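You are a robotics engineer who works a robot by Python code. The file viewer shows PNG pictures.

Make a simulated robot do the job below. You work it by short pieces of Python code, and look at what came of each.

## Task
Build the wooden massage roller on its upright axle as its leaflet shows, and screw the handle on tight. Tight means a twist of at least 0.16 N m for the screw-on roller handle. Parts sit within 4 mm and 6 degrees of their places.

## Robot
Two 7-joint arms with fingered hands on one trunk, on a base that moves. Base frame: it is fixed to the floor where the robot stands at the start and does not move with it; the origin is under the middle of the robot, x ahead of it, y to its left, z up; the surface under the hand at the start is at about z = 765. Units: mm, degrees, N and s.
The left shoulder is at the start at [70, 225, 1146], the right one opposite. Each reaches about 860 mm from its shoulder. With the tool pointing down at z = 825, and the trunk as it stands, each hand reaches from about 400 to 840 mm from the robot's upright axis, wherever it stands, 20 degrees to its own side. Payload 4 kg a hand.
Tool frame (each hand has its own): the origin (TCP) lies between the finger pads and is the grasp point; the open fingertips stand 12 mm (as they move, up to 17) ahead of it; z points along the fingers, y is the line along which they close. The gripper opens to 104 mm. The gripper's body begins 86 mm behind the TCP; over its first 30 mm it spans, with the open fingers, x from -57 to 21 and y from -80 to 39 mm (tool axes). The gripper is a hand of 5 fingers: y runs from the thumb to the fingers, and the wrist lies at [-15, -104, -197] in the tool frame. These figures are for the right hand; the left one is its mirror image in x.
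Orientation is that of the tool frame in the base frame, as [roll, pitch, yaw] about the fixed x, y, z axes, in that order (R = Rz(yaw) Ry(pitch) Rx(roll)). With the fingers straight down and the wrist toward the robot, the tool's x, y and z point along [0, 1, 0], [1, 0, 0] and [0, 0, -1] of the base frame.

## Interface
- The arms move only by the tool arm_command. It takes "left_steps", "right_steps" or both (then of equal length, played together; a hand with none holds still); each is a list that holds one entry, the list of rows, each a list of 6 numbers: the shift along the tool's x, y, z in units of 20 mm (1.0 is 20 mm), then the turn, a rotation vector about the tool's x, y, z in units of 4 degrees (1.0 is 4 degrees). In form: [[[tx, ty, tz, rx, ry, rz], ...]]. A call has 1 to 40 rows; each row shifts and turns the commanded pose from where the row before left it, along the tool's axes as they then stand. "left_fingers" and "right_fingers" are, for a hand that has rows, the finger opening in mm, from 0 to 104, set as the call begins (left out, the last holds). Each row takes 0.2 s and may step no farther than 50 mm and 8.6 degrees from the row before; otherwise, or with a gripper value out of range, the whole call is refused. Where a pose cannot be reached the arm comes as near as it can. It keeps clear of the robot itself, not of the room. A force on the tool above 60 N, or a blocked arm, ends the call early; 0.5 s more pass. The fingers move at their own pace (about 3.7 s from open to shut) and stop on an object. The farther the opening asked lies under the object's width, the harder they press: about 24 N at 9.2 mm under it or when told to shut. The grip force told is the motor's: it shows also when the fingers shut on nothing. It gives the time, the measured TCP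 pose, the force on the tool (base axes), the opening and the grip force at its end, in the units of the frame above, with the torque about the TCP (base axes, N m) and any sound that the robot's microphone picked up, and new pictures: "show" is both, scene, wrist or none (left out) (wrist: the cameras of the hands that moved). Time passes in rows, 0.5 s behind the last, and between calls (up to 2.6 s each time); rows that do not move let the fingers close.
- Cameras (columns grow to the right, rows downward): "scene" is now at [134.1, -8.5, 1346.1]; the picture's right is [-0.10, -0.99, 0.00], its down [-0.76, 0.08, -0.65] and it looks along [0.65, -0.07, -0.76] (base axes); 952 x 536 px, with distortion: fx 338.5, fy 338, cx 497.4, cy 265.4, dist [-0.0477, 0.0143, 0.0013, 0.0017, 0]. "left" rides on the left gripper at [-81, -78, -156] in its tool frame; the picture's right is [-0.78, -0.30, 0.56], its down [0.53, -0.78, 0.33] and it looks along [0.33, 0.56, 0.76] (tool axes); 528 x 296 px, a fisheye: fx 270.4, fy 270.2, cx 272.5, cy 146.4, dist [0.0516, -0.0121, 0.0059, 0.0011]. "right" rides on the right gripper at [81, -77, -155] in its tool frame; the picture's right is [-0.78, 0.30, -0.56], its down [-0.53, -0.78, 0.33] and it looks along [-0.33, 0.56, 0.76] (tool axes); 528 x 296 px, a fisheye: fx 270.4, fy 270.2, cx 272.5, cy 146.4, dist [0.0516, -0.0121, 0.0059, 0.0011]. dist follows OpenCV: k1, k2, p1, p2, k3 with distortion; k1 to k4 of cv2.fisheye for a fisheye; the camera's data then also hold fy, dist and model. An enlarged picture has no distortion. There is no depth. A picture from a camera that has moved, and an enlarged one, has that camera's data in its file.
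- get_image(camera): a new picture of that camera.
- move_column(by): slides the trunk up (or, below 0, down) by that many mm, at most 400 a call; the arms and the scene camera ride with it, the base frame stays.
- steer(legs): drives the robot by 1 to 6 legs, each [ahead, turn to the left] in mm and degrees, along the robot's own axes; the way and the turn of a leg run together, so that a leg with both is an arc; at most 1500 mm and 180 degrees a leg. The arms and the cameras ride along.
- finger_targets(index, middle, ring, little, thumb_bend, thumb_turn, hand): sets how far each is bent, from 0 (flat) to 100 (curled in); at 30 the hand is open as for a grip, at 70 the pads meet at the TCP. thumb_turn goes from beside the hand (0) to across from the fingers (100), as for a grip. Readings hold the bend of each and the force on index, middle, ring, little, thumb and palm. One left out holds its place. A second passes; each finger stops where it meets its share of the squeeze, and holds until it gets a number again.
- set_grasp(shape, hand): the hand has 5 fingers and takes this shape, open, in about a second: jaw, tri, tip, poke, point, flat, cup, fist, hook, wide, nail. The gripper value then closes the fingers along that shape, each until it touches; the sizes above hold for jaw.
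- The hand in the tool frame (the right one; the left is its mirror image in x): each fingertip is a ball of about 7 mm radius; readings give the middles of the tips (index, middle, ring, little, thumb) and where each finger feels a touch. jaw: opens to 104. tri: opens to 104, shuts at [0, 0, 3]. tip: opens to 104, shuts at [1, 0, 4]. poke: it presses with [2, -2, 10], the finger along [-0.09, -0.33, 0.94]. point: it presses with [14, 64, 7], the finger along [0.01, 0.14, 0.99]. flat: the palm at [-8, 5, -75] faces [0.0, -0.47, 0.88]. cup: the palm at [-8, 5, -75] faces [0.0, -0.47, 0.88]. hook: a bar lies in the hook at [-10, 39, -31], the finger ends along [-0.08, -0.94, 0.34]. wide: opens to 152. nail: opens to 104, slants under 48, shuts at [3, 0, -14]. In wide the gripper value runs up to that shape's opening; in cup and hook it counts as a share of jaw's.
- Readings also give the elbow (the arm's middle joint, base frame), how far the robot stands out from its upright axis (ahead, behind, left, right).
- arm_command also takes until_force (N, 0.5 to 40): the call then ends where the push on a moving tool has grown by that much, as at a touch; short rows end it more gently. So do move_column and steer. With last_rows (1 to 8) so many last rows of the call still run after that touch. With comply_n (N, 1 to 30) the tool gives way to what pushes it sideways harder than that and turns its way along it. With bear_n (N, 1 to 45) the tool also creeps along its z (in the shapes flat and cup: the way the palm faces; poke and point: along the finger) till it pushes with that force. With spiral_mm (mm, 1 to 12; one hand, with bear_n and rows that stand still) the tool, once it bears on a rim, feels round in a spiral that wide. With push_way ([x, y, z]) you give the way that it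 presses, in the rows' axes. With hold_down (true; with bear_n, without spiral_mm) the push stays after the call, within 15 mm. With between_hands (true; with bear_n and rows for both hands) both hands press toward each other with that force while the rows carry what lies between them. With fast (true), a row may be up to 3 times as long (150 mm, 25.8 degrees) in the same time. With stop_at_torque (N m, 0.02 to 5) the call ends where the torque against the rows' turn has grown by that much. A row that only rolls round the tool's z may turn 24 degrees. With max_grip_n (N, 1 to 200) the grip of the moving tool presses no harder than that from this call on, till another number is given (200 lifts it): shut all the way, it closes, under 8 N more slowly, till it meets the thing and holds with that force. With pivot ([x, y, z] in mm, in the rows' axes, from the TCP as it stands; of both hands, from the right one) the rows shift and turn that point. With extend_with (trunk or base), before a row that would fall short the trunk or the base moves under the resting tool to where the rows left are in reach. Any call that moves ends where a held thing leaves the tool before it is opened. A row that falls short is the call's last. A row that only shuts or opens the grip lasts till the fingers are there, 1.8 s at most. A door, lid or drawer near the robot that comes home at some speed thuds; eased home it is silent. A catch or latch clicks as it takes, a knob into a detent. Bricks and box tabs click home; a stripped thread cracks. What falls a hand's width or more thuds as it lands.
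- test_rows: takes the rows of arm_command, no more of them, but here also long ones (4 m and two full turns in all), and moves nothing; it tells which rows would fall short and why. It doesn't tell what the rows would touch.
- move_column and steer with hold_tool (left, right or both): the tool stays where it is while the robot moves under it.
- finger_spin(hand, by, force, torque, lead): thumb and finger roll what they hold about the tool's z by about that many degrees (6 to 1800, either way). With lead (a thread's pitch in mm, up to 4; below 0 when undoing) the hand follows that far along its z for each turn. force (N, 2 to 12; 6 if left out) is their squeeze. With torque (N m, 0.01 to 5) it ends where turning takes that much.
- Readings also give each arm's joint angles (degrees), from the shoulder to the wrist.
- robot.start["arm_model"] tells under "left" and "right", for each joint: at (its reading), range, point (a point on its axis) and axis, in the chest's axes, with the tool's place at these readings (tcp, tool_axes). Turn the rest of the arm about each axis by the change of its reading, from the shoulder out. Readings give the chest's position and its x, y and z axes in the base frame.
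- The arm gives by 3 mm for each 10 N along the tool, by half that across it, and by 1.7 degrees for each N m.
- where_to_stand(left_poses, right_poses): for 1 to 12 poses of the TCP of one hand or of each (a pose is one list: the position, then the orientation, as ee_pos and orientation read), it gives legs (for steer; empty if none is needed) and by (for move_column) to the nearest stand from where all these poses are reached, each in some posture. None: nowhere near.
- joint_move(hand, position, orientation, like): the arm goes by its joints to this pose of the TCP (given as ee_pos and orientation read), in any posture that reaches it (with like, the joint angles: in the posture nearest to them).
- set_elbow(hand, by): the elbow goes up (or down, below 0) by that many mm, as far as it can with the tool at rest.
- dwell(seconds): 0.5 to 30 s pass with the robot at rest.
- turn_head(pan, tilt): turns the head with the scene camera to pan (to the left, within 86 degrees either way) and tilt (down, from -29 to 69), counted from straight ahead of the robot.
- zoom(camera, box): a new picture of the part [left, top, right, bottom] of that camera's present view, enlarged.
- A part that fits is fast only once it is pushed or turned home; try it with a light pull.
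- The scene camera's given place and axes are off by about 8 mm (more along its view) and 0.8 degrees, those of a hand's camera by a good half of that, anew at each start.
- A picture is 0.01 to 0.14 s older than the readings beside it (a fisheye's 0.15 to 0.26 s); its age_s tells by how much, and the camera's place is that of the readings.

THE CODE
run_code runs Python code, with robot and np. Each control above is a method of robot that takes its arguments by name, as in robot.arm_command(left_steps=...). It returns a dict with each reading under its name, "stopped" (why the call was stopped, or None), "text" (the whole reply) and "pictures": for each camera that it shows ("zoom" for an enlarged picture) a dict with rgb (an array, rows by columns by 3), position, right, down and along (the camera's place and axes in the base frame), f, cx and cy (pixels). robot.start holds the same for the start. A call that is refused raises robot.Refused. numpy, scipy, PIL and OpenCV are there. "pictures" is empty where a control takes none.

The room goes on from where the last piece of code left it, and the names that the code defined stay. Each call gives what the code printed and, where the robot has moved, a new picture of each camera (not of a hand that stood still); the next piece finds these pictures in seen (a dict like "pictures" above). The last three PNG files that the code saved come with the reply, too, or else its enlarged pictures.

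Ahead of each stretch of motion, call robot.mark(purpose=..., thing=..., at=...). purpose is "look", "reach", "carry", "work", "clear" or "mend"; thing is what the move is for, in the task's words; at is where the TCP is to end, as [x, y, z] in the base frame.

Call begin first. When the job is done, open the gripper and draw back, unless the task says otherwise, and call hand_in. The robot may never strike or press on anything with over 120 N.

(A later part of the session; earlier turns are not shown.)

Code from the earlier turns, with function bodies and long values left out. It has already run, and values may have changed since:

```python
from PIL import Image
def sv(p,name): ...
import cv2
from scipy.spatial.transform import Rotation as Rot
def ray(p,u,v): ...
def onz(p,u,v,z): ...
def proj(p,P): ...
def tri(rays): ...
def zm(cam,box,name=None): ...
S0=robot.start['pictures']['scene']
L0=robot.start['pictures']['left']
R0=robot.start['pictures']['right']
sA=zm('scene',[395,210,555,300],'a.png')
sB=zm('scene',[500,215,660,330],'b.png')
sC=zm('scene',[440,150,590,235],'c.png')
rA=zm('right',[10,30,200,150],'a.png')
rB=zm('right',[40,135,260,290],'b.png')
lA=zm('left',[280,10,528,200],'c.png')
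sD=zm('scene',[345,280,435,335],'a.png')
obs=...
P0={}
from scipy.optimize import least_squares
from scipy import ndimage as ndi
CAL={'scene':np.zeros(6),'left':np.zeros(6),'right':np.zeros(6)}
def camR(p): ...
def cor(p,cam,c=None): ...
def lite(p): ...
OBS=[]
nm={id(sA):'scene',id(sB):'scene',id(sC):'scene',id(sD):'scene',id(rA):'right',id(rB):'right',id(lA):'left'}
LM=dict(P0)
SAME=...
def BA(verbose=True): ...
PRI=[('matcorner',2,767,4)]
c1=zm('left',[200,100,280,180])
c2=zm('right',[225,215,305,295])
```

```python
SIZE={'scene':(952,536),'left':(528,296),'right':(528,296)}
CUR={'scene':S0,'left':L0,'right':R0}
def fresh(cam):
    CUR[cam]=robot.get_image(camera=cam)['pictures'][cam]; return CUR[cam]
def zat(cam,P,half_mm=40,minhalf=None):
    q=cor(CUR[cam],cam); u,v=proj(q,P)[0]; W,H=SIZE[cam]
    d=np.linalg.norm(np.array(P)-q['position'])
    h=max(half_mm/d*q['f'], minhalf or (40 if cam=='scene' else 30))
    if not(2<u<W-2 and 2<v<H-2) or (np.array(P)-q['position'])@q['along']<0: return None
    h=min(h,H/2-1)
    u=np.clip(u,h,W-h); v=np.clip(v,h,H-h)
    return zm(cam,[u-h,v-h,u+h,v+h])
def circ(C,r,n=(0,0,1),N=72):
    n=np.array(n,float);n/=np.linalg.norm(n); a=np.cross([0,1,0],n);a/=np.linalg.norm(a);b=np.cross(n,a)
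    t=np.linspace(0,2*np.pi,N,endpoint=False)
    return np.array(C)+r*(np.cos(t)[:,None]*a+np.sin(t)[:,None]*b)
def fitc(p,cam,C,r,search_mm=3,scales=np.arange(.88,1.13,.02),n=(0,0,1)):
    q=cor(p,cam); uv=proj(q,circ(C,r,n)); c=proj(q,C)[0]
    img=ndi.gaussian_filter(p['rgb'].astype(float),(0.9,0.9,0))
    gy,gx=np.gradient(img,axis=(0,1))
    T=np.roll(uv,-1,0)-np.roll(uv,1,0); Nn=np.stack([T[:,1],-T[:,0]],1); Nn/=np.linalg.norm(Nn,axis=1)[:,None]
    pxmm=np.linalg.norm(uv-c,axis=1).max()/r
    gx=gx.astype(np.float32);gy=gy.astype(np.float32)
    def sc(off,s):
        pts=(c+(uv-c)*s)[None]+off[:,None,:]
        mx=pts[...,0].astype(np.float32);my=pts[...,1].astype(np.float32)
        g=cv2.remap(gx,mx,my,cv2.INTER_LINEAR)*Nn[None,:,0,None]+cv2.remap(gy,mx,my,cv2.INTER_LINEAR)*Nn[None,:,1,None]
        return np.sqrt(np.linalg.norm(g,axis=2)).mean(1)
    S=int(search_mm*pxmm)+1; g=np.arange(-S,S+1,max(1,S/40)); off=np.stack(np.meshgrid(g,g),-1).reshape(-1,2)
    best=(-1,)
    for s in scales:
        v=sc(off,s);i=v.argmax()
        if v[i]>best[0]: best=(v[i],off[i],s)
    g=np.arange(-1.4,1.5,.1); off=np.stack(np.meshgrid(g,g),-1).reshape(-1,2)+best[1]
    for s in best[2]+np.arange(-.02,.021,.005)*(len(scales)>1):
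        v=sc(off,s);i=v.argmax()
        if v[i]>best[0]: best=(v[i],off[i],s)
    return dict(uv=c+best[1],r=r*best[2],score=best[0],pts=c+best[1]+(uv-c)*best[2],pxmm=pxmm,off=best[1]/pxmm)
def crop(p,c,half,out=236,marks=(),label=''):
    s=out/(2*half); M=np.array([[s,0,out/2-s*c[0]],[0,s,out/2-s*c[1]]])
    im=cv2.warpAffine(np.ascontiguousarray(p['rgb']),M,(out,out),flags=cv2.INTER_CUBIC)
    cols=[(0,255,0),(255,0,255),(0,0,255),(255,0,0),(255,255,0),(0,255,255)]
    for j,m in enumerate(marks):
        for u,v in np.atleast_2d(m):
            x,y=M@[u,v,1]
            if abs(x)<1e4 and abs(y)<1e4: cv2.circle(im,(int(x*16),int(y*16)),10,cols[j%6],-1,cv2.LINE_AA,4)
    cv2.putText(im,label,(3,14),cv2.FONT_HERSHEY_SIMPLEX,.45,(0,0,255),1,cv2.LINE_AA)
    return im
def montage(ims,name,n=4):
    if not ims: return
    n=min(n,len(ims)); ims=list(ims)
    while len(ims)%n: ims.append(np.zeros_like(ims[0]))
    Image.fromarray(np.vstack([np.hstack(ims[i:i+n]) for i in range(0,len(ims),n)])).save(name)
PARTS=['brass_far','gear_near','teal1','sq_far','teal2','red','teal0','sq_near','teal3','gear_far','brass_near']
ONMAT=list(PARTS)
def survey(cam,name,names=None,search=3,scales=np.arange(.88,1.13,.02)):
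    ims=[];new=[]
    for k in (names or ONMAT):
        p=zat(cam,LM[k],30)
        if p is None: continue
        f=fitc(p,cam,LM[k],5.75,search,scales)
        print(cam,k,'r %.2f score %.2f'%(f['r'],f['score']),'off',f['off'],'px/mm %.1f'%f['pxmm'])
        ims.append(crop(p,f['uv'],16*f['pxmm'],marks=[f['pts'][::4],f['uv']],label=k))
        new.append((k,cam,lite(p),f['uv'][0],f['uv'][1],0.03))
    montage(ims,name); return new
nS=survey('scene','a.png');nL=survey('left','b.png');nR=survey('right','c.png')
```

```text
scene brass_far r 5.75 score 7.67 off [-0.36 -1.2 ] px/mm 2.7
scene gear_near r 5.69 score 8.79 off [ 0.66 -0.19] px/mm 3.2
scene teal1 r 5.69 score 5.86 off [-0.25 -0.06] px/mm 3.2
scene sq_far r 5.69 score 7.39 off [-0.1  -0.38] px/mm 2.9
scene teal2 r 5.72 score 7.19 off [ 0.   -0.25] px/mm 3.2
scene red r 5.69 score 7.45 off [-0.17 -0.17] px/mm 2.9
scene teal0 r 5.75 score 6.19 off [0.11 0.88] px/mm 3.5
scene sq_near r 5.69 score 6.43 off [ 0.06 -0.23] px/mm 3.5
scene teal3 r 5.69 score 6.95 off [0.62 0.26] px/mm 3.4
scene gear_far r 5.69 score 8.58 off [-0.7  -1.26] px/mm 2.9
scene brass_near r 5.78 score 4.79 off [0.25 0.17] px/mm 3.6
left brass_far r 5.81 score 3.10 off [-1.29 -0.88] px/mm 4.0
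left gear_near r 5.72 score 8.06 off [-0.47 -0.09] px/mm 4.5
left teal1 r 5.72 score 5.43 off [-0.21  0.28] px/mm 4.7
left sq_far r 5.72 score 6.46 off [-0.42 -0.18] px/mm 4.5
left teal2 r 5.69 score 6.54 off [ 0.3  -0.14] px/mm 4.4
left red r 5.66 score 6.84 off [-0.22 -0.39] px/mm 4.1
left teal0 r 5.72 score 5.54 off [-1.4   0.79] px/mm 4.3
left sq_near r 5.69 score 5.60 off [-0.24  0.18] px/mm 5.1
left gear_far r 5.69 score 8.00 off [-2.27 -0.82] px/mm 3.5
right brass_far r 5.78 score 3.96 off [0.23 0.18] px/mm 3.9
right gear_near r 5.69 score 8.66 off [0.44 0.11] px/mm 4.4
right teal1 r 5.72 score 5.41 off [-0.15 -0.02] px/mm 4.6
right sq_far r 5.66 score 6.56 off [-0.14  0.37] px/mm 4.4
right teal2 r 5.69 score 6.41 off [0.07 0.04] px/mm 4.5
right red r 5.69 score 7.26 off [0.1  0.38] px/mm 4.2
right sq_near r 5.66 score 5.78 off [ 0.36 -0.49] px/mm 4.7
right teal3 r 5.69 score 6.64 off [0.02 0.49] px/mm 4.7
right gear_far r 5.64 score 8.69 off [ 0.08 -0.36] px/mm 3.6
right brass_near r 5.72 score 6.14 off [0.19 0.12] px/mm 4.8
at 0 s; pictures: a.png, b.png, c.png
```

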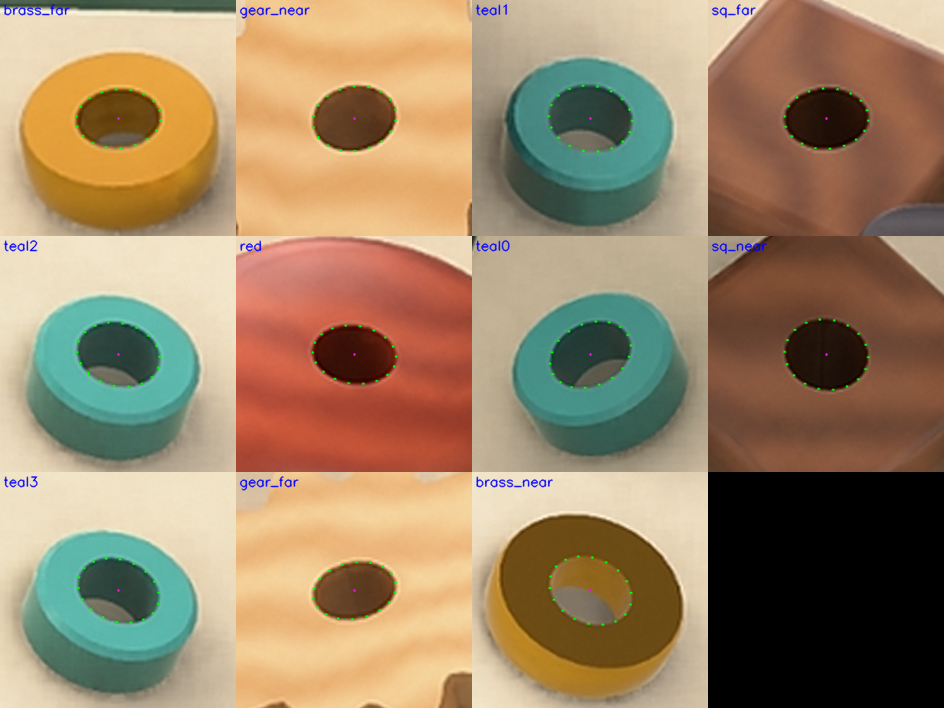

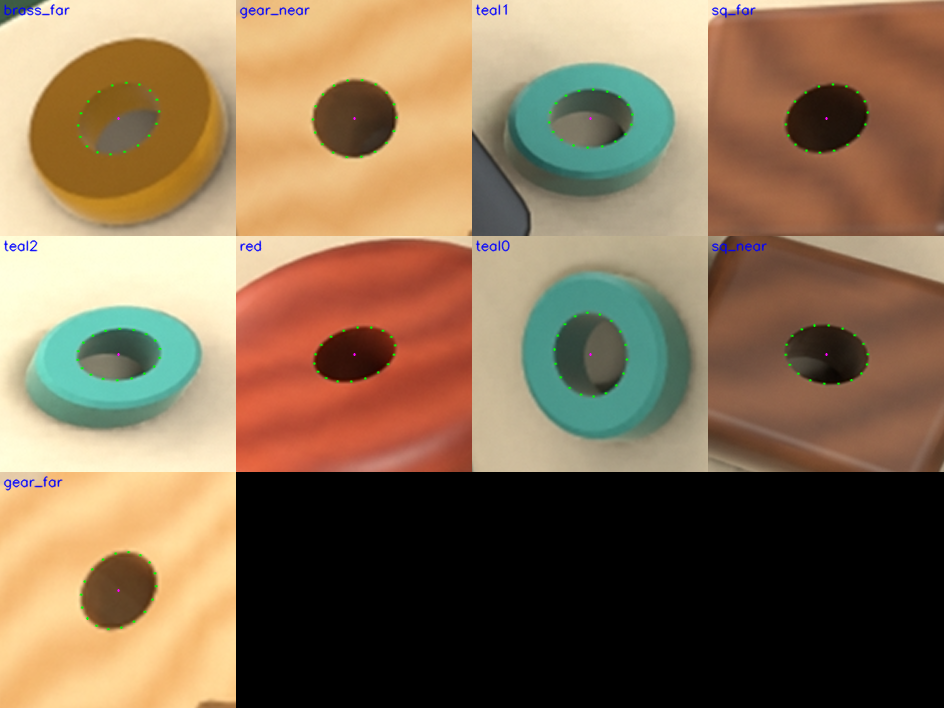

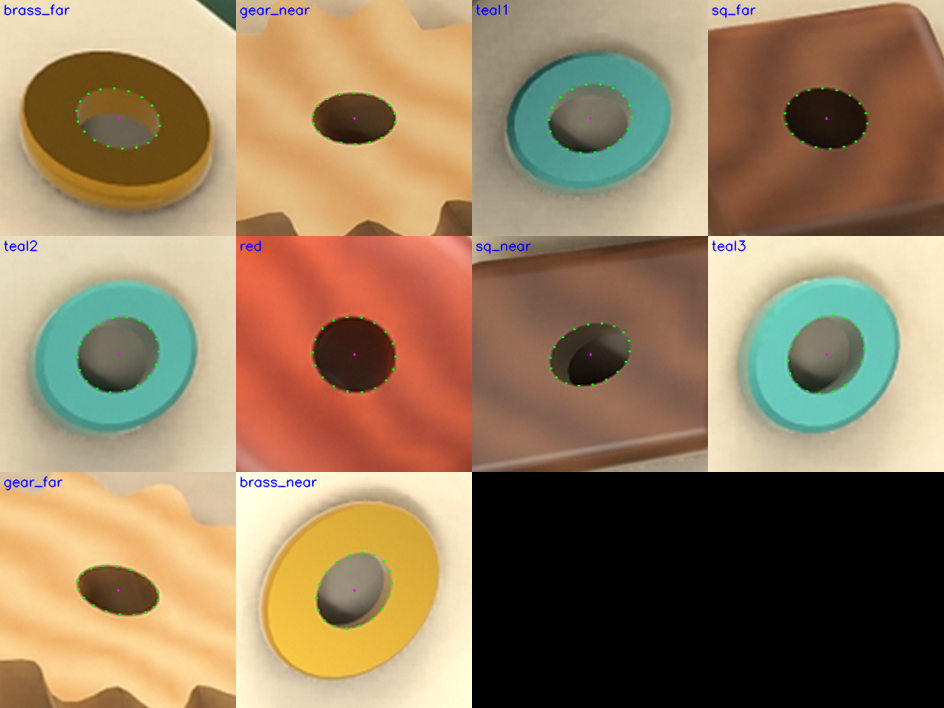

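```python
ims=[];nT=[]
for cam in ('scene','left','right'):
    p=zat(cam,LM['tip']-[0,0,8],25); f=fitc(p,cam,LM['tip'],3.0,2,np.arange(.85,1.2,.02)); print(cam,f['r'],f['score'],f['off'])
    ims.append(crop(p,proj(cor(p,cam),LM['tip']-[0,0,8])[0],16*f['pxmm'],out=400,marks=[f['pts'][::4],f['uv']],label=cam))
    nT.append(('tip',cam,lite(p),f['uv'][0],f['uv'][1],0.03))
montage(ims,'a.png')
OBS=[o for o in OBS if o[0] in('axbase','htop')]+nS+nL+nR+nT
PRI=[('teal1',2,777,3)]
BA()
```

```text
scene 3.135000000000001 7.448065087182657 [-0.62  0.3 ]
left 3.1650000000000005 3.758068502866018 [-0.01 -0.3 ]
right 3.1050000000000004 4.938080590894535 [ 0.31 -0.57]
scene [-2.85 -4.57  4.67 -1.02 -0.45  0.18] +- [2.47 2.52 4.25 0.17 0.19 0.17]
left [ 0.72 -2.63  1.39 -0.15  0.32 -0.11] +- [2.35 2.35 2.81 0.18 0.18 0.19]
right [ -1.11   2.14 -11.46   0.12   0.12   0.  ] +- [2.53 2.21 3.05 0.18 0.22 0.19]
axbase [578.2  -72.61 860.65] +- [2.9  2.35 4.67] err [0.9 0.7 0.7]
brass_far [731.45  -4.17 773.47] +- [3.88 2.81 3.14] err [0.2 0.  0.1]
brass_near [ 469.83 -254.94  773.46] +- [3.07 2.88 3.14] err [0.1 0.1]
gear_far [727.69 124.62 789.87] +- [3.92 3.17 3.09] err [0.1 0.  0.1]
gear_near [585.82  50.83 789.86] +- [3.22 2.72 3.09] err [0.1 0.  0.1]
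htop [ 599.88 -329.54  860.29] +- [5.44 5.4  9.43] err [0.2 0.1]
red [ 675.25 -196.44  790.39] +- [3.56 2.81 3.15] err [0.1 0.1 0.1]
sq_far [668.28 -36.37 789.8 ] +- [3.52 2.65 3.02] err [0.1 0.  0. ]
sq_near [ 483.93 -101.85  789.79] +- [3.   2.48 3.02] err [0.1 0.1 0.1]
teal0 [527.27 206.56 775.38] +- [3.16 3.41 3.04] err [0.1 0.1]
teal1 [ 559.39 -137.93  775.39] +- [3.14 2.59 3.03] err [0.1 0.  0. ]
teal2 [ 562.22 -211.48  775.4 ] +- [3.18 2.77 3.04] err [0.1 0.1 0. ]
teal3 [ 515.   -274.29  775.39] +- [3.12 2.97 3.05] err [0.1 0. ]
tip [ 578.21  -72.62 1058.56] +- [2.86 2.29 2.47] err [0. 0. 0.]
at 0 s; pictures: a.png
```

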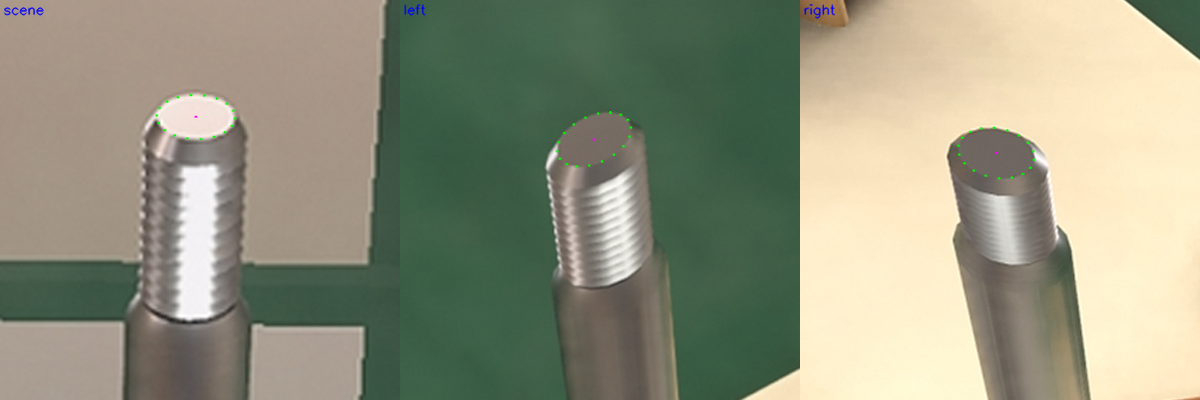

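```python
def ortho(p,cam,C,half=40,s=6,ax=((0,-1,0),(-1,0,0)),label='',grid=10):
    q=cor(p,cam); n=int(2*half*s); g=(np.arange(n)-n/2)/s
    X,Y=np.meshgrid(g,g); P=np.array(C)+X[...,None]*np.array(ax[0])+Y[...,None]*np.array(ax[1])
    uv=proj(q,P.reshape(-1,3)).reshape(n,n,2).astype(np.float32)
    im=cv2.remap(np.ascontiguousarray(p['rgb']),uv[...,0],uv[...,1],cv2.INTER_CUBIC)
    if grid:
        for a in np.arange(-100,101,grid):
            for b in np.arange(-100,101,grid):
                cv2.circle(im,(int(n/2+a*s),int(n/2+b*s)),1,(0,0,255) if (a or b) else (255,0,255),-1)
    cv2.putText(im,label,(3,14),cv2.FONT_HERSHEY_SIMPLEX,.5,(0,0,255),1,cv2.LINE_AA)
    return im
ims=[];Z={}
for k in ['gear_near','gear_far','sq_near','sq_far']:
    Z[k]=zat('scene',LM[k],60); ims.append(ortho(Z[k],'scene',LM[k],40,6,label=k))
montage(ims,'a.png',2)
ims=[]
for k,cam,dz,h in [('axbase','scene',0,40),('axbase','right',-40,60),('red','right',-13,40),('brass_far','scene',0,20)]:
    p=zat(cam,LM[k]+[0,0,dz],h*1.5); ims.append(ortho(p,cam,LM[k]+[0,0,dz],h,240/h,label=k))
montage(ims,'b.png',2)
p=zat('scene',[600,-330,815],80); sH=p; sv(p,'c.png')
```

```text
at 0 s; pictures: a.png, b.png, c.png
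```

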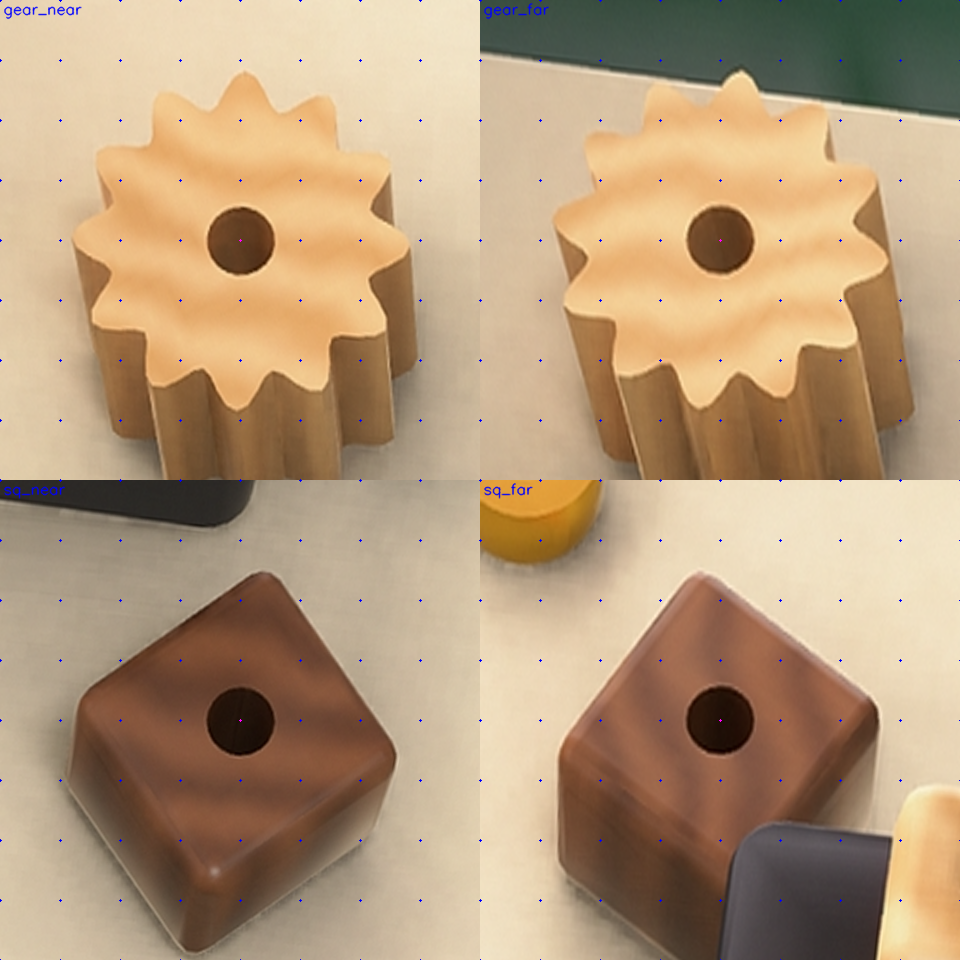

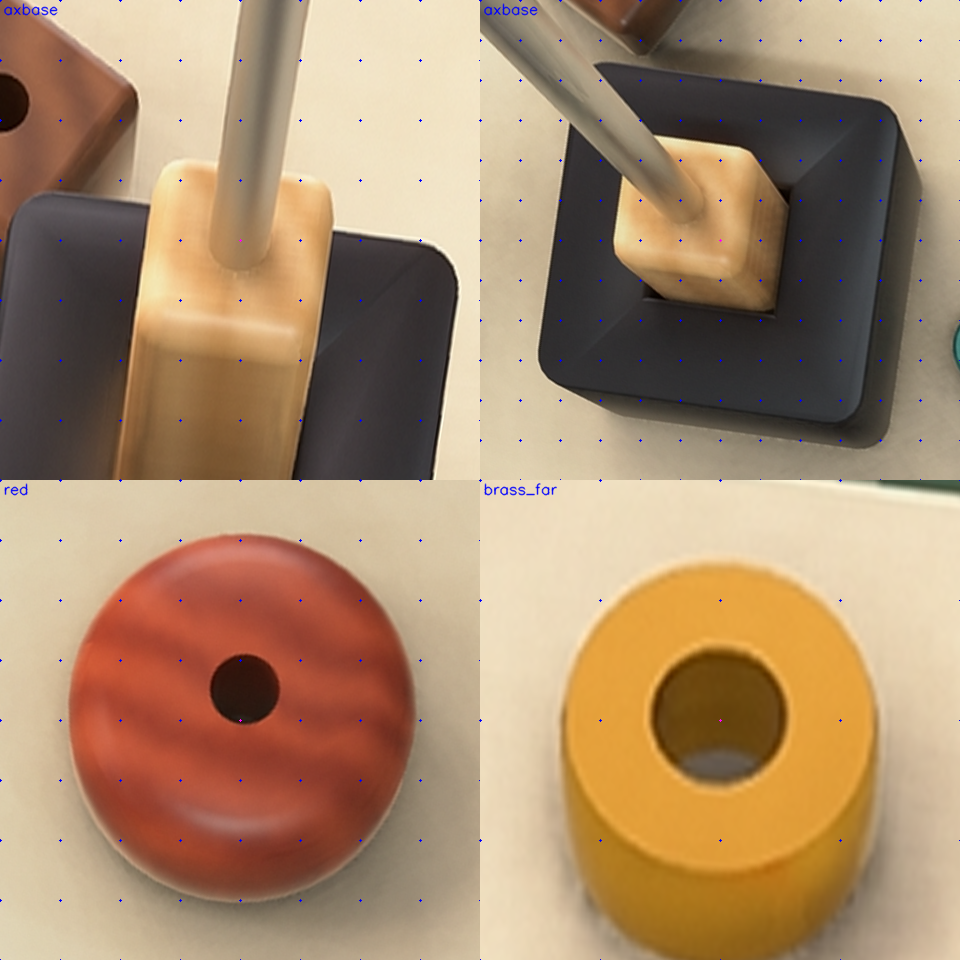

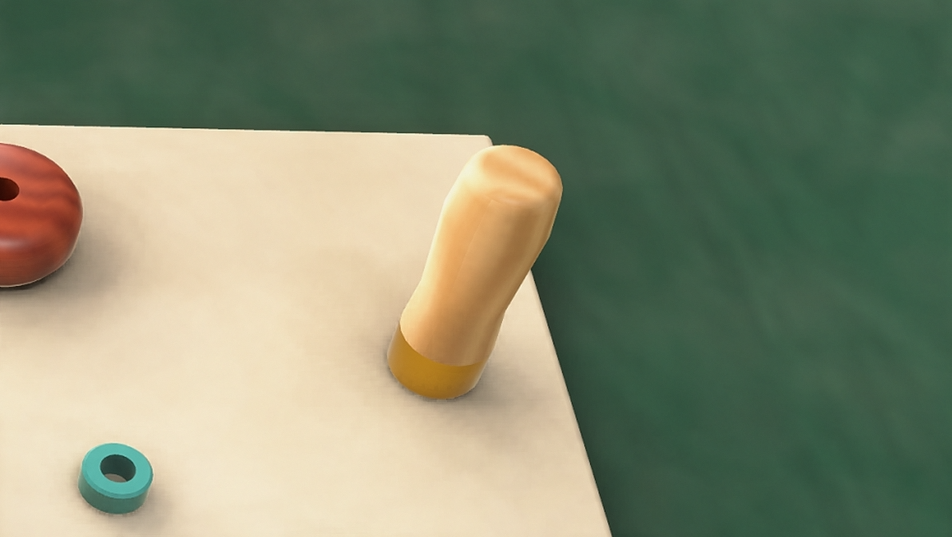

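```python
from scipy.spatial.transform import Slerp
from scipy.interpolate import BSpline
ST=dict(robot.start)
def upd(r):
    ST.update({k:v for k,v in r.items() if k!='pictures'}); return r
def pose(h): return np.array(ST[h+'_ee_pos'],float), Rot.from_euler('xyz',ST[h+'_orientation'],degrees=True)
R00=Rot.from_matrix(np.array([[0,1,0],[1,0,0],[0,0,-1.]]).T)
def ori(h,yaw,tilt,pitch=0):
    return Rot.from_euler('z',yaw,degrees=True)*Rot.from_euler('y',pitch,degrees=True)*R00*Rot.from_euler('y',tilt if h=='right' else -tilt,degrees=True)
def to_rows(p,R,poses):
    rows=[]
    for p2,R2 in poses:
        rows.append([float(x) for x in np.r_[R.inv().apply(p2-p)/20,(R.inv()*R2).as_rotvec(degrees=True)/4]]); p,R=p2,R2
    return rows
def show(h,r=None):
    if r is not None and r.get('stopped'): print('STOPPED:',r['stopped'])
    print('t',ST['time_s'],{k[len(h)+1:]:ST[k] for k in ST if k.startswith(h+'_')})
robot.mark(purpose='reach',thing='brass washer',at=[731,-4,775])
r=upd(robot.set_grasp(shape='tip',hand='left')); print(r['text'])
p,R=pose('left')
for tgt in ([731,-4,775],[578,-73,1075],[578,-73,868],[527,206,775],[586,51,780]):
  for yaw in (-22,-45):
    print(tgt,yaw,robot.test_rows(left_steps=[to_rows(p,R,[(np.array(tgt,float),ori('left',yaw,27))])])['text'])
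```

```text
time_s: 0.9
left_ee_pos: [493.0, 98.7, 1092.0]
left_orientation: [-180.0, 0.0, 89.9]
left_wrist_force: [0.6, -0.7, 0.3]
left_ft_torque: [0.01, 0.04, 0.02]
left_width: 103.6
left_grasp_force: 0.1
left_shape: tip
left_bend: [31.0, 90.0, 92.0, 92.0, 30.0, 97.0]
left_finger forces: [0.0, 0.0, 0.1, 0.1, 0.0, 0.1]
left_fingertips: [[0.2, 58.3, 3.0], [9.1, -2.9, -43.2], [25.1, -8.4, -50.3], [37.5, -9.4, -55.7], [0.2, -59.1, 2.2]]
left_joint angles: [82.2, 29.2, -52.5, 117.6, 58.6, -115.2, 68.2]
left_elbow: [365.4, 370.8, 1118.6]
right_ee_pos: [557.6, -255.7, 1120.5]
right_orientation: [-180.0, -0.1, 89.9]
right_wrist_force: [-0.6, 0.5, 0.2]
right_ft_torque: [0.01, -0.01, 0.01]
right_width: 103.7
right_grasp_force: 0.0
right_shape: jaw
right_bend: [30.0, 30.0, 30.0, 30.0, 30.0, 97.0]
right_finger forces: [0.0, 0.0, 0.0, 0.1, 0.0, 0.0]
right_fingertips: [[5.7, 57.8, 3.6], [-11.7, 58.6, 3.9], [-28.5, 59.0, 0.2], [-42.8, 56.9, -18.3], [0.3, -58.4, 2.2]]
right_joint angles: [102.2, 55.6, -74.3, 105.0, 75.4, -88.7, 47.7]
right_elbow: [265.9, -484.7, 1195.5]
trunk travel left (down, up): [-641.0, 299.0]
robot x, y, heading: [2.0, 1.5, 0.2]
stands out: [633.0, 270.0, 448.0, 560.0]
chest position: [-0.3, -1.7, 1147.0]
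chest axes: [[1.0, 0.0, -0.0001], [0.0, 1.0, 0.0001], [0.0001, -0.0001, 1.0]]
head pan, tilt: [-5.8, 49.5]
[731, -4, 775] -22 every row is in reach
left fingertips at the last pose, as now bent (base frame): [[784.0, -26.0, 772.0], [737.0, 24.0, 809.0], [740.0, 42.0, 809.0], [743.0, 55.0, 808.0], [676.0, 18.0, 773.0]]
[731, -4, 775] -45 left hand would fall short: row 1 (row 1: the arm is stretched; short by 46.0 mm and 6.0 degrees; no clear posture reaches the last pose from here; it does with the base 100.0 mm ahead and 0.0 to the left and the trunk moved by -150.0; with extend_with the robot looks for a place from which the rows are in reach)
left fingertips at the last pose, as now bent (base frame): [[771.0, -45.0, 772.0], [747.0, 19.0, 809.0], [757.0, 35.0, 809.0], [765.0, 45.0, 808.0], [688.0, 38.0, 773.0]]
[578, -73, 1075] -22 every row is in reach
left fingertips at the last pose, as now bent (base frame): [[631.0, -95.0, 1072.0], [585.0, -45.0, 1109.0], [587.0, -27.0, 1109.0], [590.0, -15.0, 1108.0], [523.0, -51.0, 1073.0]]
[578, -73, 1075] -45 every row is in reach
left fingertips at the last pose, as now bent (base frame): [[618.0, -114.0, 1072.0], [595.0, -50.0, 1109.0], [604.0, -35.0, 1109.0], [612.0, -24.0, 1108.0], [536.0, -31.0, 1073.0]]
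[578, -73, 868] -22 every row is in reach
left fingertips at the last pose, as now bent (base frame): [[631.0, -95.0, 865.0], [584.0, -45.0, 902.0], [587.0, -27.0, 902.0], [590.0, -15.0, 901.0], [523.0, -51.0, 866.0]]
[578, -73, 868] -45 every row is in reach
left fingertips at the last pose, as now bent (base frame): [[618.0, -114.0, 865.0], [595.0, -50.0, 902.0], [604.0, -35.0, 902.0], [612.0, -24.0, 901.0], [535.0, -31.0, 866.0]]
[527, 206, 775] -22 every row is in reach
left fingertips at the last pose, as now bent (base frame): [[580.0, 184.0, 772.0], [533.0, 234.0, 809.0], [536.0, 252.0, 809.0], [539.0, 264.0, 808.0], [471.0, 228.0, 773.0]]
[527, 206, 775] -45 every row is in reach
left fingertips at the last pose, as now bent (base frame): [[567.0, 165.0, 772.0], [543.0, 229.0, 809.0], [553.0, 244.0, 809.0], [561.0, 255.0, 808.0], [484.0, 248.0, 773.0]]
[586, 51, 780] -22 every row is in reach
left fingertips at the last pose, as now bent (base frame): [[639.0, 29.0, 777.0], [592.0, 79.0, 814.0], [595.0, 97.0, 814.0], [598.0, 110.0, 813.0], [531.0, 73.0, 778.0]]
[586, 51, 780] -45 every row is in reach
left fingertips at the last pose, as now bent (base frame): [[626.0, 10.0, 777.0], [602.0, 74.0, 814.0], [612.0, 89.0, 814.0], [620.0, 100.0, 813.0], [543.0, 93.0, 778.0]]
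at 1 s; pictures: scene
```

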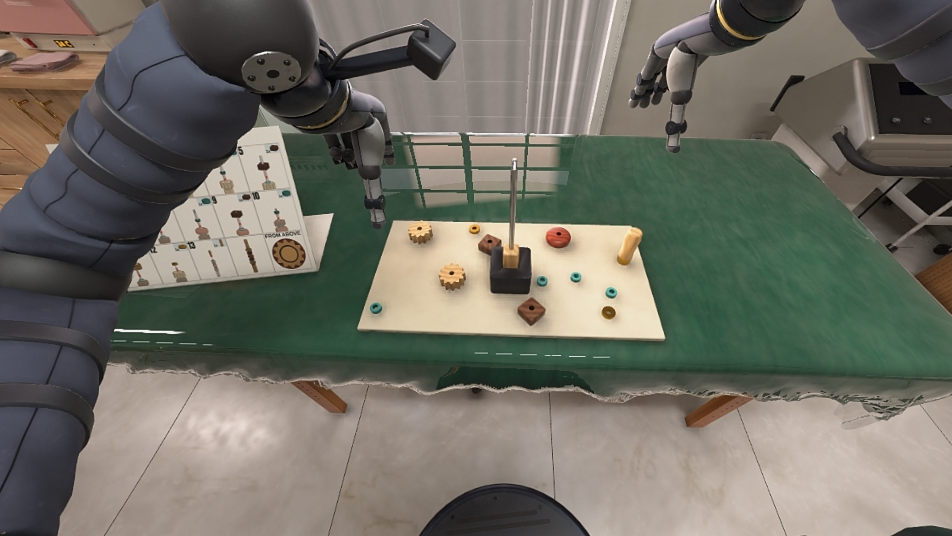

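```python
TILT=27
def bez(ctrl,t):
    P=np.array(ctrl,float)[None].repeat(len(t),0)
    while P.shape[1]>1: P=P[:,:-1]*(1-t)[:,None,None]+P[:,1:]*t[:,None,None]
    return P[:,0]
def curve(ctrl):
    ctrl=np.array(ctrl,float); n=len(ctrl); k=min(2,n-1)
    kn=np.r_[[0]*k,np.linspace(0,1,n-k+1),[1]*k]
    return BSpline(kn,ctrl,k)(np.linspace(0,1,800))
def path(p,R,ctrl,R1,v=38,w=6.5,rr=(0,1),nmin=2):
    C=curve([p]+list(ctrl)); s=np.r_[0,np.cumsum(np.linalg.norm(np.diff(C,axis=0),axis=1))]; L=s[-1]
    sl=Slerp([0,1],Rot.concatenate([R,R1]))
    for n in range(nmin,200):
        i=np.arange(n)+.5; sp=np.minimum(1,np.minimum(i/2.0,(n-i)/3.0)); f=np.cumsum(sp)/sp.sum()
        g=np.clip((f-rr[0])/(rr[1]-rr[0]),0,1)
        P=np.stack([np.interp(f*L,s,C[:,j]) for j in range(3)],1)
        ang=np.degrees((R.inv()*R1).magnitude())
        if np.diff(np.r_[0,f]).max()*L<=v and np.diff(np.r_[0,g]).max()*ang<=w: break
    return [(P[j],sl(float(g[j]))) for j in range(n)]
def seg(a,b,r,n=5): return [np.r_[np.array(a)*(1-t)+np.array(b)*t,r] for t in np.linspace(0,1,n)]
def spheres(h,width):
    y=width/2+7; S=[]
    S+=seg([0,y,3],[3,y+12,-18],9,3)+seg([3,y+12,-18],[8,45,-40],11,3)+seg([8,45,-40],[11,25,-78],11)
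    S+=seg([0,-y,3],[0,-y-8,-20],9,3)+seg([0,-y-8,-20],[3,-45,-50],13,3)+seg([3,-45,-50],[6,-42,-100],17)
    for x,k in((-9,(32,-35)),(-27,(28,-40)),(-45,(20,-50))): S+=seg([x,k[0],k[1]],[x,20,-80],11)+seg([x,k[0],k[1]],[x,-5,k[1]-5],10,3)
    for x in(8,-9,-26,-43): S+=seg([x,20,-84],[x*.8-3,-35,-120],16)
    S+=seg([-15,-52,-130],[-15,-75,-160],42,3)+[np.r_[-15,-104,-197,55]]
    S+=seg([10,-70,-160],[85,-84,-165],14)+[np.r_[85,-84,-165,27]]
    S=np.array(S,float)
    if h=='left': S[:,0]*=-1
    return S
RAD={'brass':13,'gear':28,'teal':11,'sq':27,'red':29}; HT={'brass':8,'gear':24,'teal':10,'sq':24,'red':25}
def kind(k): return ''.join(c for c in k.split('_')[0] if not c.isdigit())
MAT=765.4; STACKTOP=860.6
def dcyl(P,c,r,z0,z1):
    a=np.linalg.norm(P[:,:2]-c[:2],axis=1)-r; b=np.maximum(z0-P[:,2],P[:,2]-z1)
    return np.hypot(np.maximum(a,0),np.maximum(b,0))+np.minimum(np.maximum(a,b),0)
def dbox(P,c,hw,yaw,z1):
    Q=np.abs(Rot.from_euler('z',-yaw,degrees=True).apply(P-np.r_[c[:2],0])); q=np.c_[Q[:,:2]-hw,P[:,2]-z1]
    return np.linalg.norm(np.maximum(q,0),axis=1)+np.minimum(q.max(1),0)
def clear(h,poses,width,skip=(),held=None,lim=40):
    S=spheres(h,width); out={}
    PP=[]
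    for (p0,R0_),(p1,R1) in zip(poses[:1]+poses[:-1],poses):
        for t in(.33,.66,1): PP.append((p0*(1-t)+p1*t,R1 if t>.5 else R0_))
    for p,R in PP:
        P=p+R.apply(S[:,:3]); r=S[:,3]
        if held:
            H=np.vstack([circ(p+[0,0,dz],RAD[held],N=12) for dz in(-3-HT[held]/2-2,-3+HT[held]/2)]); P=np.vstack([P,H]); r=np.r_[r,np.zeros(len(H))]
        d={'axle':dcyl(P,LM['tip'],5,800,LM['tip'][2]),'stand':dbox(P,LM['tip'],40,-7,822),'grip':dbox(P,LM['tip'],15,-7,861),'handle':dcyl(P,LM['htop'],17,760,863)}
        if STACKTOP>875: d['stack']=dcyl(P,LM['tip'],29,868,STACKTOP)
        for k in ONMAT: d[k]=dcyl(P,LM[k],RAD[kind(k)],760,LM[k][2])
        for k,v in d.items():
            if k not in skip: out[k]=min(out.get(k,1e9),float((v-r).min()))
    return {k:round(v) for k,v in out.items() if v<lim}
def test(h,poses):
    p,R=pose(h); return robot.test_rows(**{h+'_steps':[to_rows(p,R,poses)]})['text'].split('\n')[0]
def go(h,poses,fingers=None,start=None,**kw):
    p,R=start or pose(h); a={h+'_steps':[to_rows(p,R,poses)]}
    if fingers is not None: a[h+'_fingers']=float(fingers)
    r=upd(robot.arm_command(**a,**kw)); return r
p,R=pose('left'); Rg=ori('left',-5,TILT)
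hov=LM['brass_far']+[0,0,35]
pl=path(p,R,[hov+[-10,25,110],hov],Rg,rr=(0,.8))
print(len(pl),clear('left',pl,60),test('left',pl))
print(clear('left',[(LM['brass_far']+[0,0,2],Rg)],42,skip=['brass_far']))
print(clear('left',[(LM['axbase']+[0,0,10],ori('left',-22,TILT))],26))
```

```text
13 {'brass_far': 31, 'sq_far': 14} every row is in reach
{'sq_far': 12, 'gear_far': 28}
{'axle': 6, 'stand': 37, 'grip': -1}
at 1 s; pictures: scene
```

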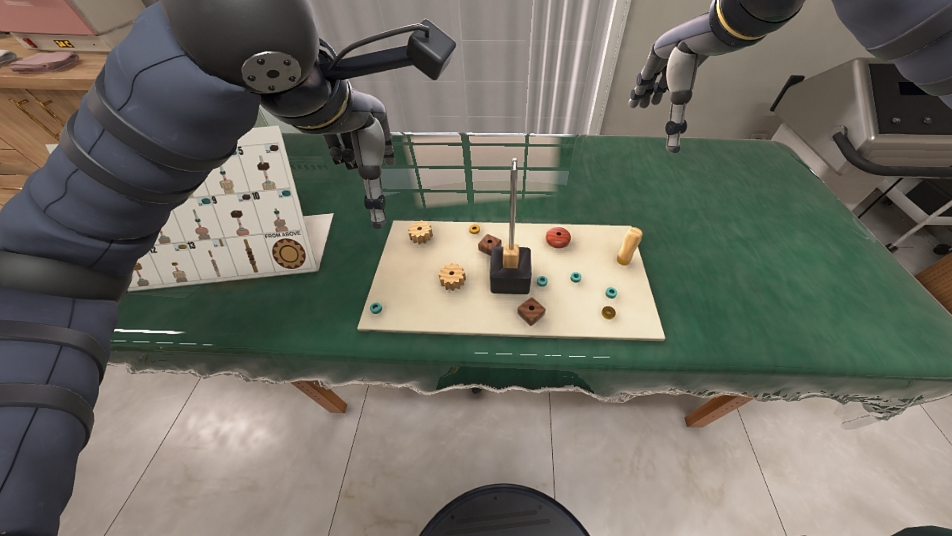

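```python
r=go('left',pl,42); show('left',r); print(ST['chest position'],ST['trunk travel left (down, up)'],ST['right_ee_pos'])
print(pl[-1][0],(pl[-1][1].inv()*pose('left')[1]).as_rotvec(degrees=True))
fresh('left');fresh('scene');print(lite(CUR['scene']))
nL2=survey('left','a.png',search=6)
```

```text
t 3.9 {'ee_pos': [730.9, -2.1, 807.6], 'orientation': [-179.9, 27.2, 85.1], 'wrist_force': [-0.1, -0.6, -0.5], 'ft_torque': [0.02, -0.02, 0.0], 'width': 39.9, 'grasp_force': 0.1, 'shape': 'tip', 'bend': [53.0, 93.0, 95.0, 96.0, 54.0, 100.0], 'finger forces': [0.0, 0.0, 0.1, 0.0, 0.0, 0.0], 'fingertips': [[0.2, 27.2, 4.5], [9.3, -4.0, -47.7], [24.9, -7.7, -55.3], [36.4, -7.9, -61.8], [-0.4, -28.6, 2.5]], 'joint angles': [62.0, 9.0, -60.5, 47.6, 57.8, -43.3, 34.5], 'elbow': [364.7, 260.3, 1001.1]}
[-0.3, -1.8, 1147.4] [-641.0, 299.0] [557.9, -255.8, 1120.3]
[731.45  -4.17 808.47] [ 0.05 -0.2  -0.09]
{'position': array([ 134.1,   -8.6, 1346.5]), 'right': array([-0.1 , -0.99, -0.  ]), 'down': array([-0.76,  0.08, -0.65]), 'along': array([ 0.65, -0.07, -0.76]), 'f': 338.5, 'cx': 497.4, 'cy': 265.4, 'fy': 338.0, 'dist': array([-0.05,  0.01,  0.  ,  0.  ,  0.  ]), 'model': 'radial', 'age_s': 0.04}
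left brass_far r 5.92 score 4.04 off [5.01 6.23] px/mm 8.6
left sq_far r 5.52 score 3.28 off [5.81 6.18] px/mm 9.1
left red r 5.46 score 1.99 off [6.18 3.46] px/mm 8.3
left gear_far r 5.15 score 1.89 off [-0.11 -5.6 ] px/mm 8.9
at 4 s; pictures: scene, left, a.png
```

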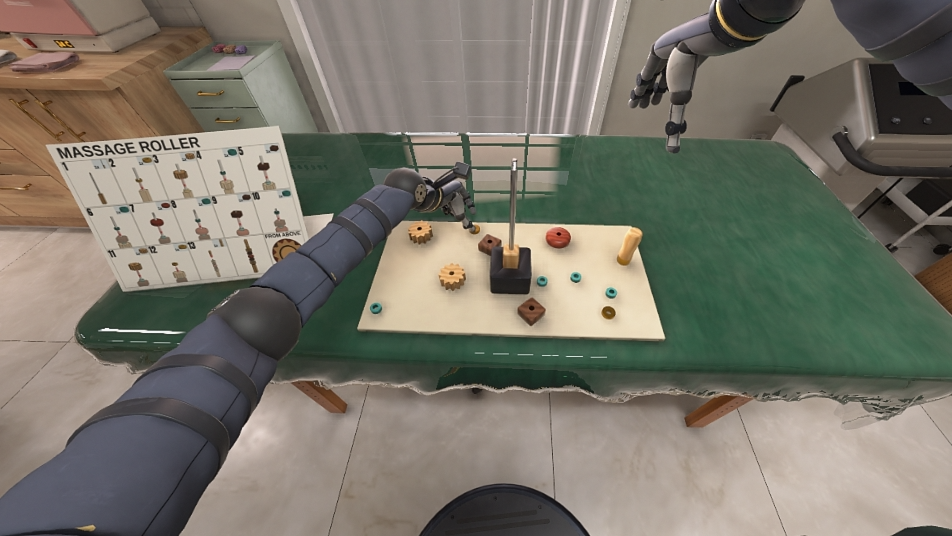

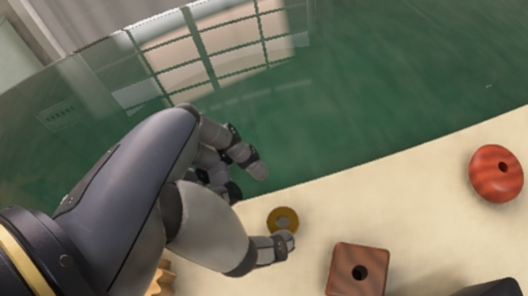

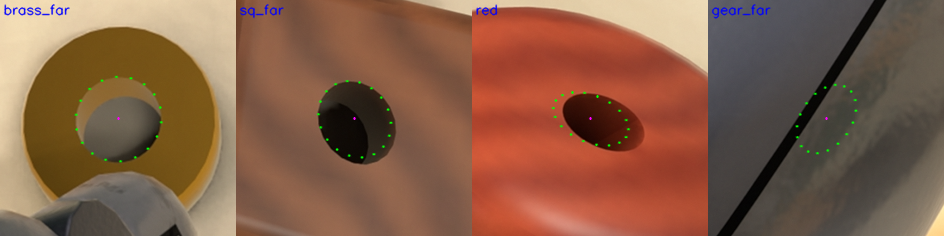

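```python
zm('scene',[45,125,300,295],'leaf.png')
nL2=survey('left','a.png',['brass_far','sq_far','red'],search=12)
OBS+=nL2; PRI=[('teal1',2,777,5)]
BA()
def tips(h):
    p,R=pose(h); T=np.array(ST[h+'_fingertips']); return p+R.apply(T[[0,4]])
def tipview(h,cams,out=400):
    ims=[];T=tips(h);ps={}
    for cam in cams:
        p=zat(cam,T.mean(0),50); q=cor(p,cam); ps[cam]=p
        m=[proj(q,circ(t,7,t-q['position'],24)) for t in T]
        c=proj(q,T.mean(0))[0]; pxmm=np.linalg.norm(m[0]-m[0].mean(0),axis=1).mean()/7
        ims.append(crop(p,c,48*pxmm,out,marks=m,label=cam))
    return ims,ps
ims,ps=tipview('left',['left','scene'],480); montage(ims,'b.png')
p,R=pose('left'); print(R.inv().apply(CUR['left']['position']-p))
```

```text
left brass_far r 5.92 score 4.24 off [4.99 6.36] px/mm 8.6
left sq_far r 5.92 score 5.78 off [6.11 6.67] px/mm 9.1
left red r 5.89 score 5.83 off [7.88 3.92] px/mm 8.3
scene [-0.13 -7.35 10.68 -1.32 -0.07  0.52] +- [2.58 3.13 2.88 0.13 0.16 0.16]
left [ 6.29 -5.48  0.76 -0.21  0.79  0.37] +- [2.39 2.76 2.42 0.14 0.14 0.17]
right [-0.35  6.33 -9.07 -0.47 -0.08  0.17] +- [1.88 2.8  2.3  0.12 0.19 0.18]
axbase [573.06 -78.62 863.29] +- [3.27 2.06 4.65] err [0.5 2.  0.9]
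brass_far [720.1  -13.15 781.35] +- [3.29 2.42 2.42] err [0.2 0.2 0.3 0.1]
brass_near [ 463.22 -256.21  781.35] +- [3.11 2.03 2.42] err [0.1 0. ]
gear_far [717.16 112.47 797.66] +- [3.48 2.77 2.41] err [0.1 0.1 0. ]
gear_near [578.75  41.9  797.66] +- [3.3  2.63 2.41] err [0.1 0.1 0. ]
htop [ 590.51 -330.04  865.76] +- [5.2  4.61 9.07] err [0.5 0.2]
red [ 663.81 -200.13  797.94] +- [3.12 2.05 2.07] err [0.2 0.3 0.2 0.2]
sq_far [658.17 -44.   797.82] +- [3.21 2.36 2.28] err [0.1 0.1 0.1 0. ]
sq_near [ 478.16 -106.5   797.82] +- [3.16 2.27 2.29] err [0.1 0.  0. ]
teal0 [522.9  194.5  783.52] +- [3.48 3.28 2.35] err [0.1 0. ]
teal1 [ 551.47 -142.34  783.53] +- [3.13 2.18 2.34] err [0.1 0.  0. ]
teal2 [ 553.68 -214.24  783.53] +- [3.1  2.05 2.33] err [0.1 0.1 0.1]
teal3 [ 507.19 -275.32  783.52] +- [3.1  1.99 2.34] err [0.2 0.1]
tip [ 573.14  -78.61 1059.35] +- [3.24 1.99 2.35] err [0.1 0.  0. ]
[ -84.24  -77.93 -155.35]
at 4 s; pictures: leaf.png, a.png, b.png
```

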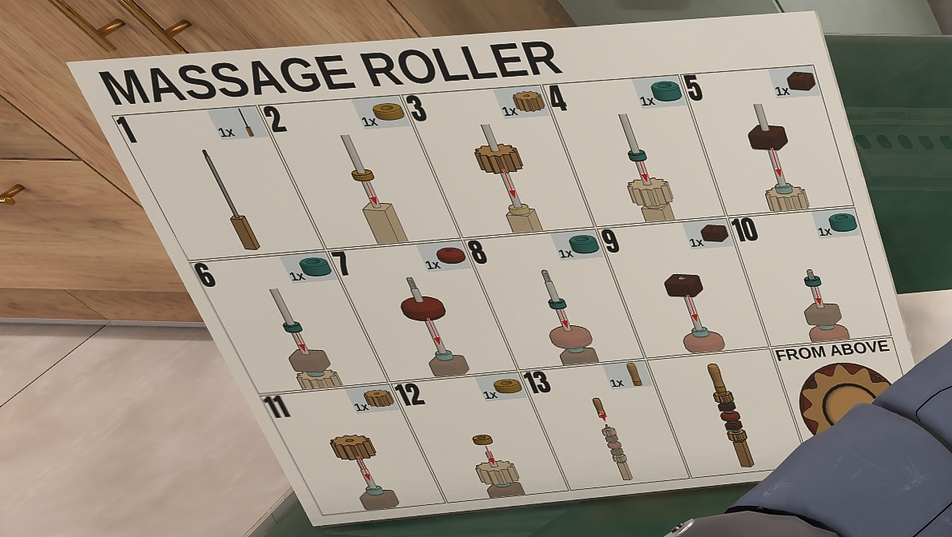

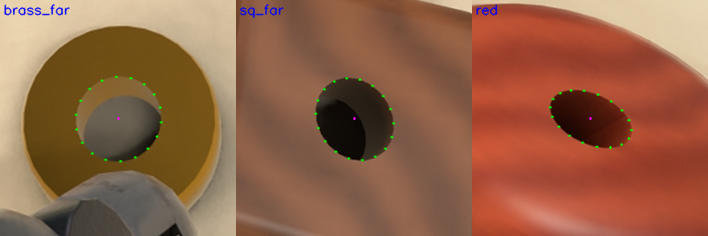

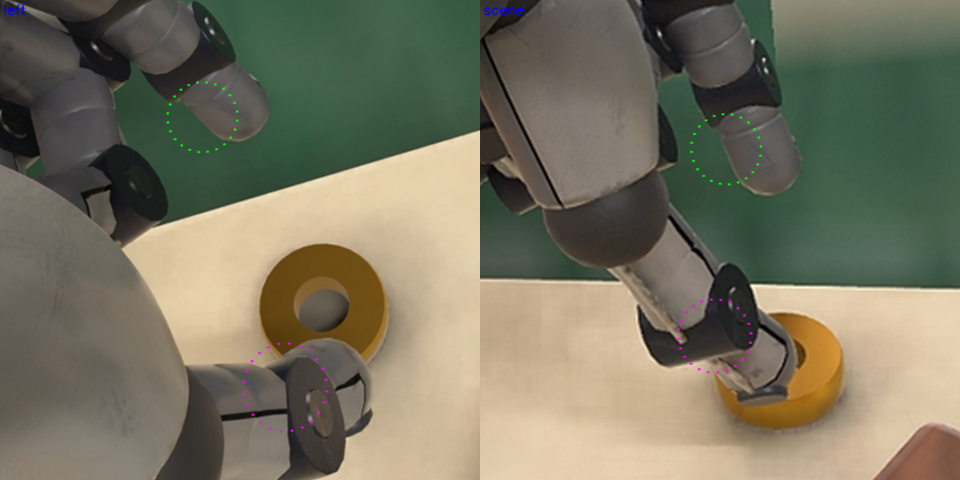

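```python
MOUNT={}
for h,P_,t in(('left',L0,[-81,-78,-156]),('right',R0,[81,-77,-155])):
    Rt=Rot.from_matrix(np.array(robot.start['arm_model'][h]['tool_axes']).T)
    MOUNT[h]=(np.array(t,float),Rt.inv()*Rot.from_matrix(camR(P_)))
def cpose(h,p=None):
    p=p or CUR[h]; R=Rot.from_matrix(camR(p))*MOUNT[h][1].inv()
    return np.array(p['position'])-R.apply(MOUNT[h][0]),R
fresh('right')
for h in('left','right'):
    print(h,cpose(h)[0],cpose(h)[1].as_euler('xyz',degrees=True),pose(h)[0],CUR[h]['position'])
print(cpose('right',R0)[0])
print(robot.test_rows(left_steps=[[[0,0,0,0,0,0]]])['text'],tips('left'))
def tips(h):
    p,R=cpose(h); T=np.array(ST[h+'_fingertips']); return p+R.apply(T[[0,4]])
print(tips('left'))
ims=[];TP={}
for h in('left','right'):
    T=tips(h)
    for cam in(h,'scene'):
        for j in(0,1):
            p=zat(cam,T[j],25); q=cor(p,cam); m=proj(q,circ(T[j],7,T[j]-q['position'],24)); c=proj(q,T[j])[0]
            pxmm=np.linalg.norm(m-c,axis=1).mean()/7
            TP[h,cam,j]=(p,c,pxmm,T[j]); ims.append(crop(p,c,20*pxmm,300,marks=[m,c],label='%s %s %d'%(h,cam,j)))
montage(ims,'a.png')
```

```text
left [730.63  -4.59 808.45] [-179.85   27.03   85.23] [730.9  -2.1 807.6] [653.2   0.7 984.4]
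right [ 558.31 -256.32 1120.51] [179.99  -0.    89.99] [ 557.9 -255.8 1120.3] [ 481.3 -175.3 1275.5]
[ 558.11 -256.12 1120.72]
every row is in reach
left fingertips at the last pose, as now bent (base frame): [[759.0, -7.0, 805.0], [730.0, 26.0, 846.0], [728.0, 44.0, 846.0], [728.0, 57.0, 847.0], [702.0, -2.0, 806.0]] [[757.83  -6.32 803.46]
 [702.27  -1.13 805.6 ]]
[[757.56  -8.74 804.29]
 [702.    -3.66 806.47]]
at 4 s; pictures: scene, a.png
```

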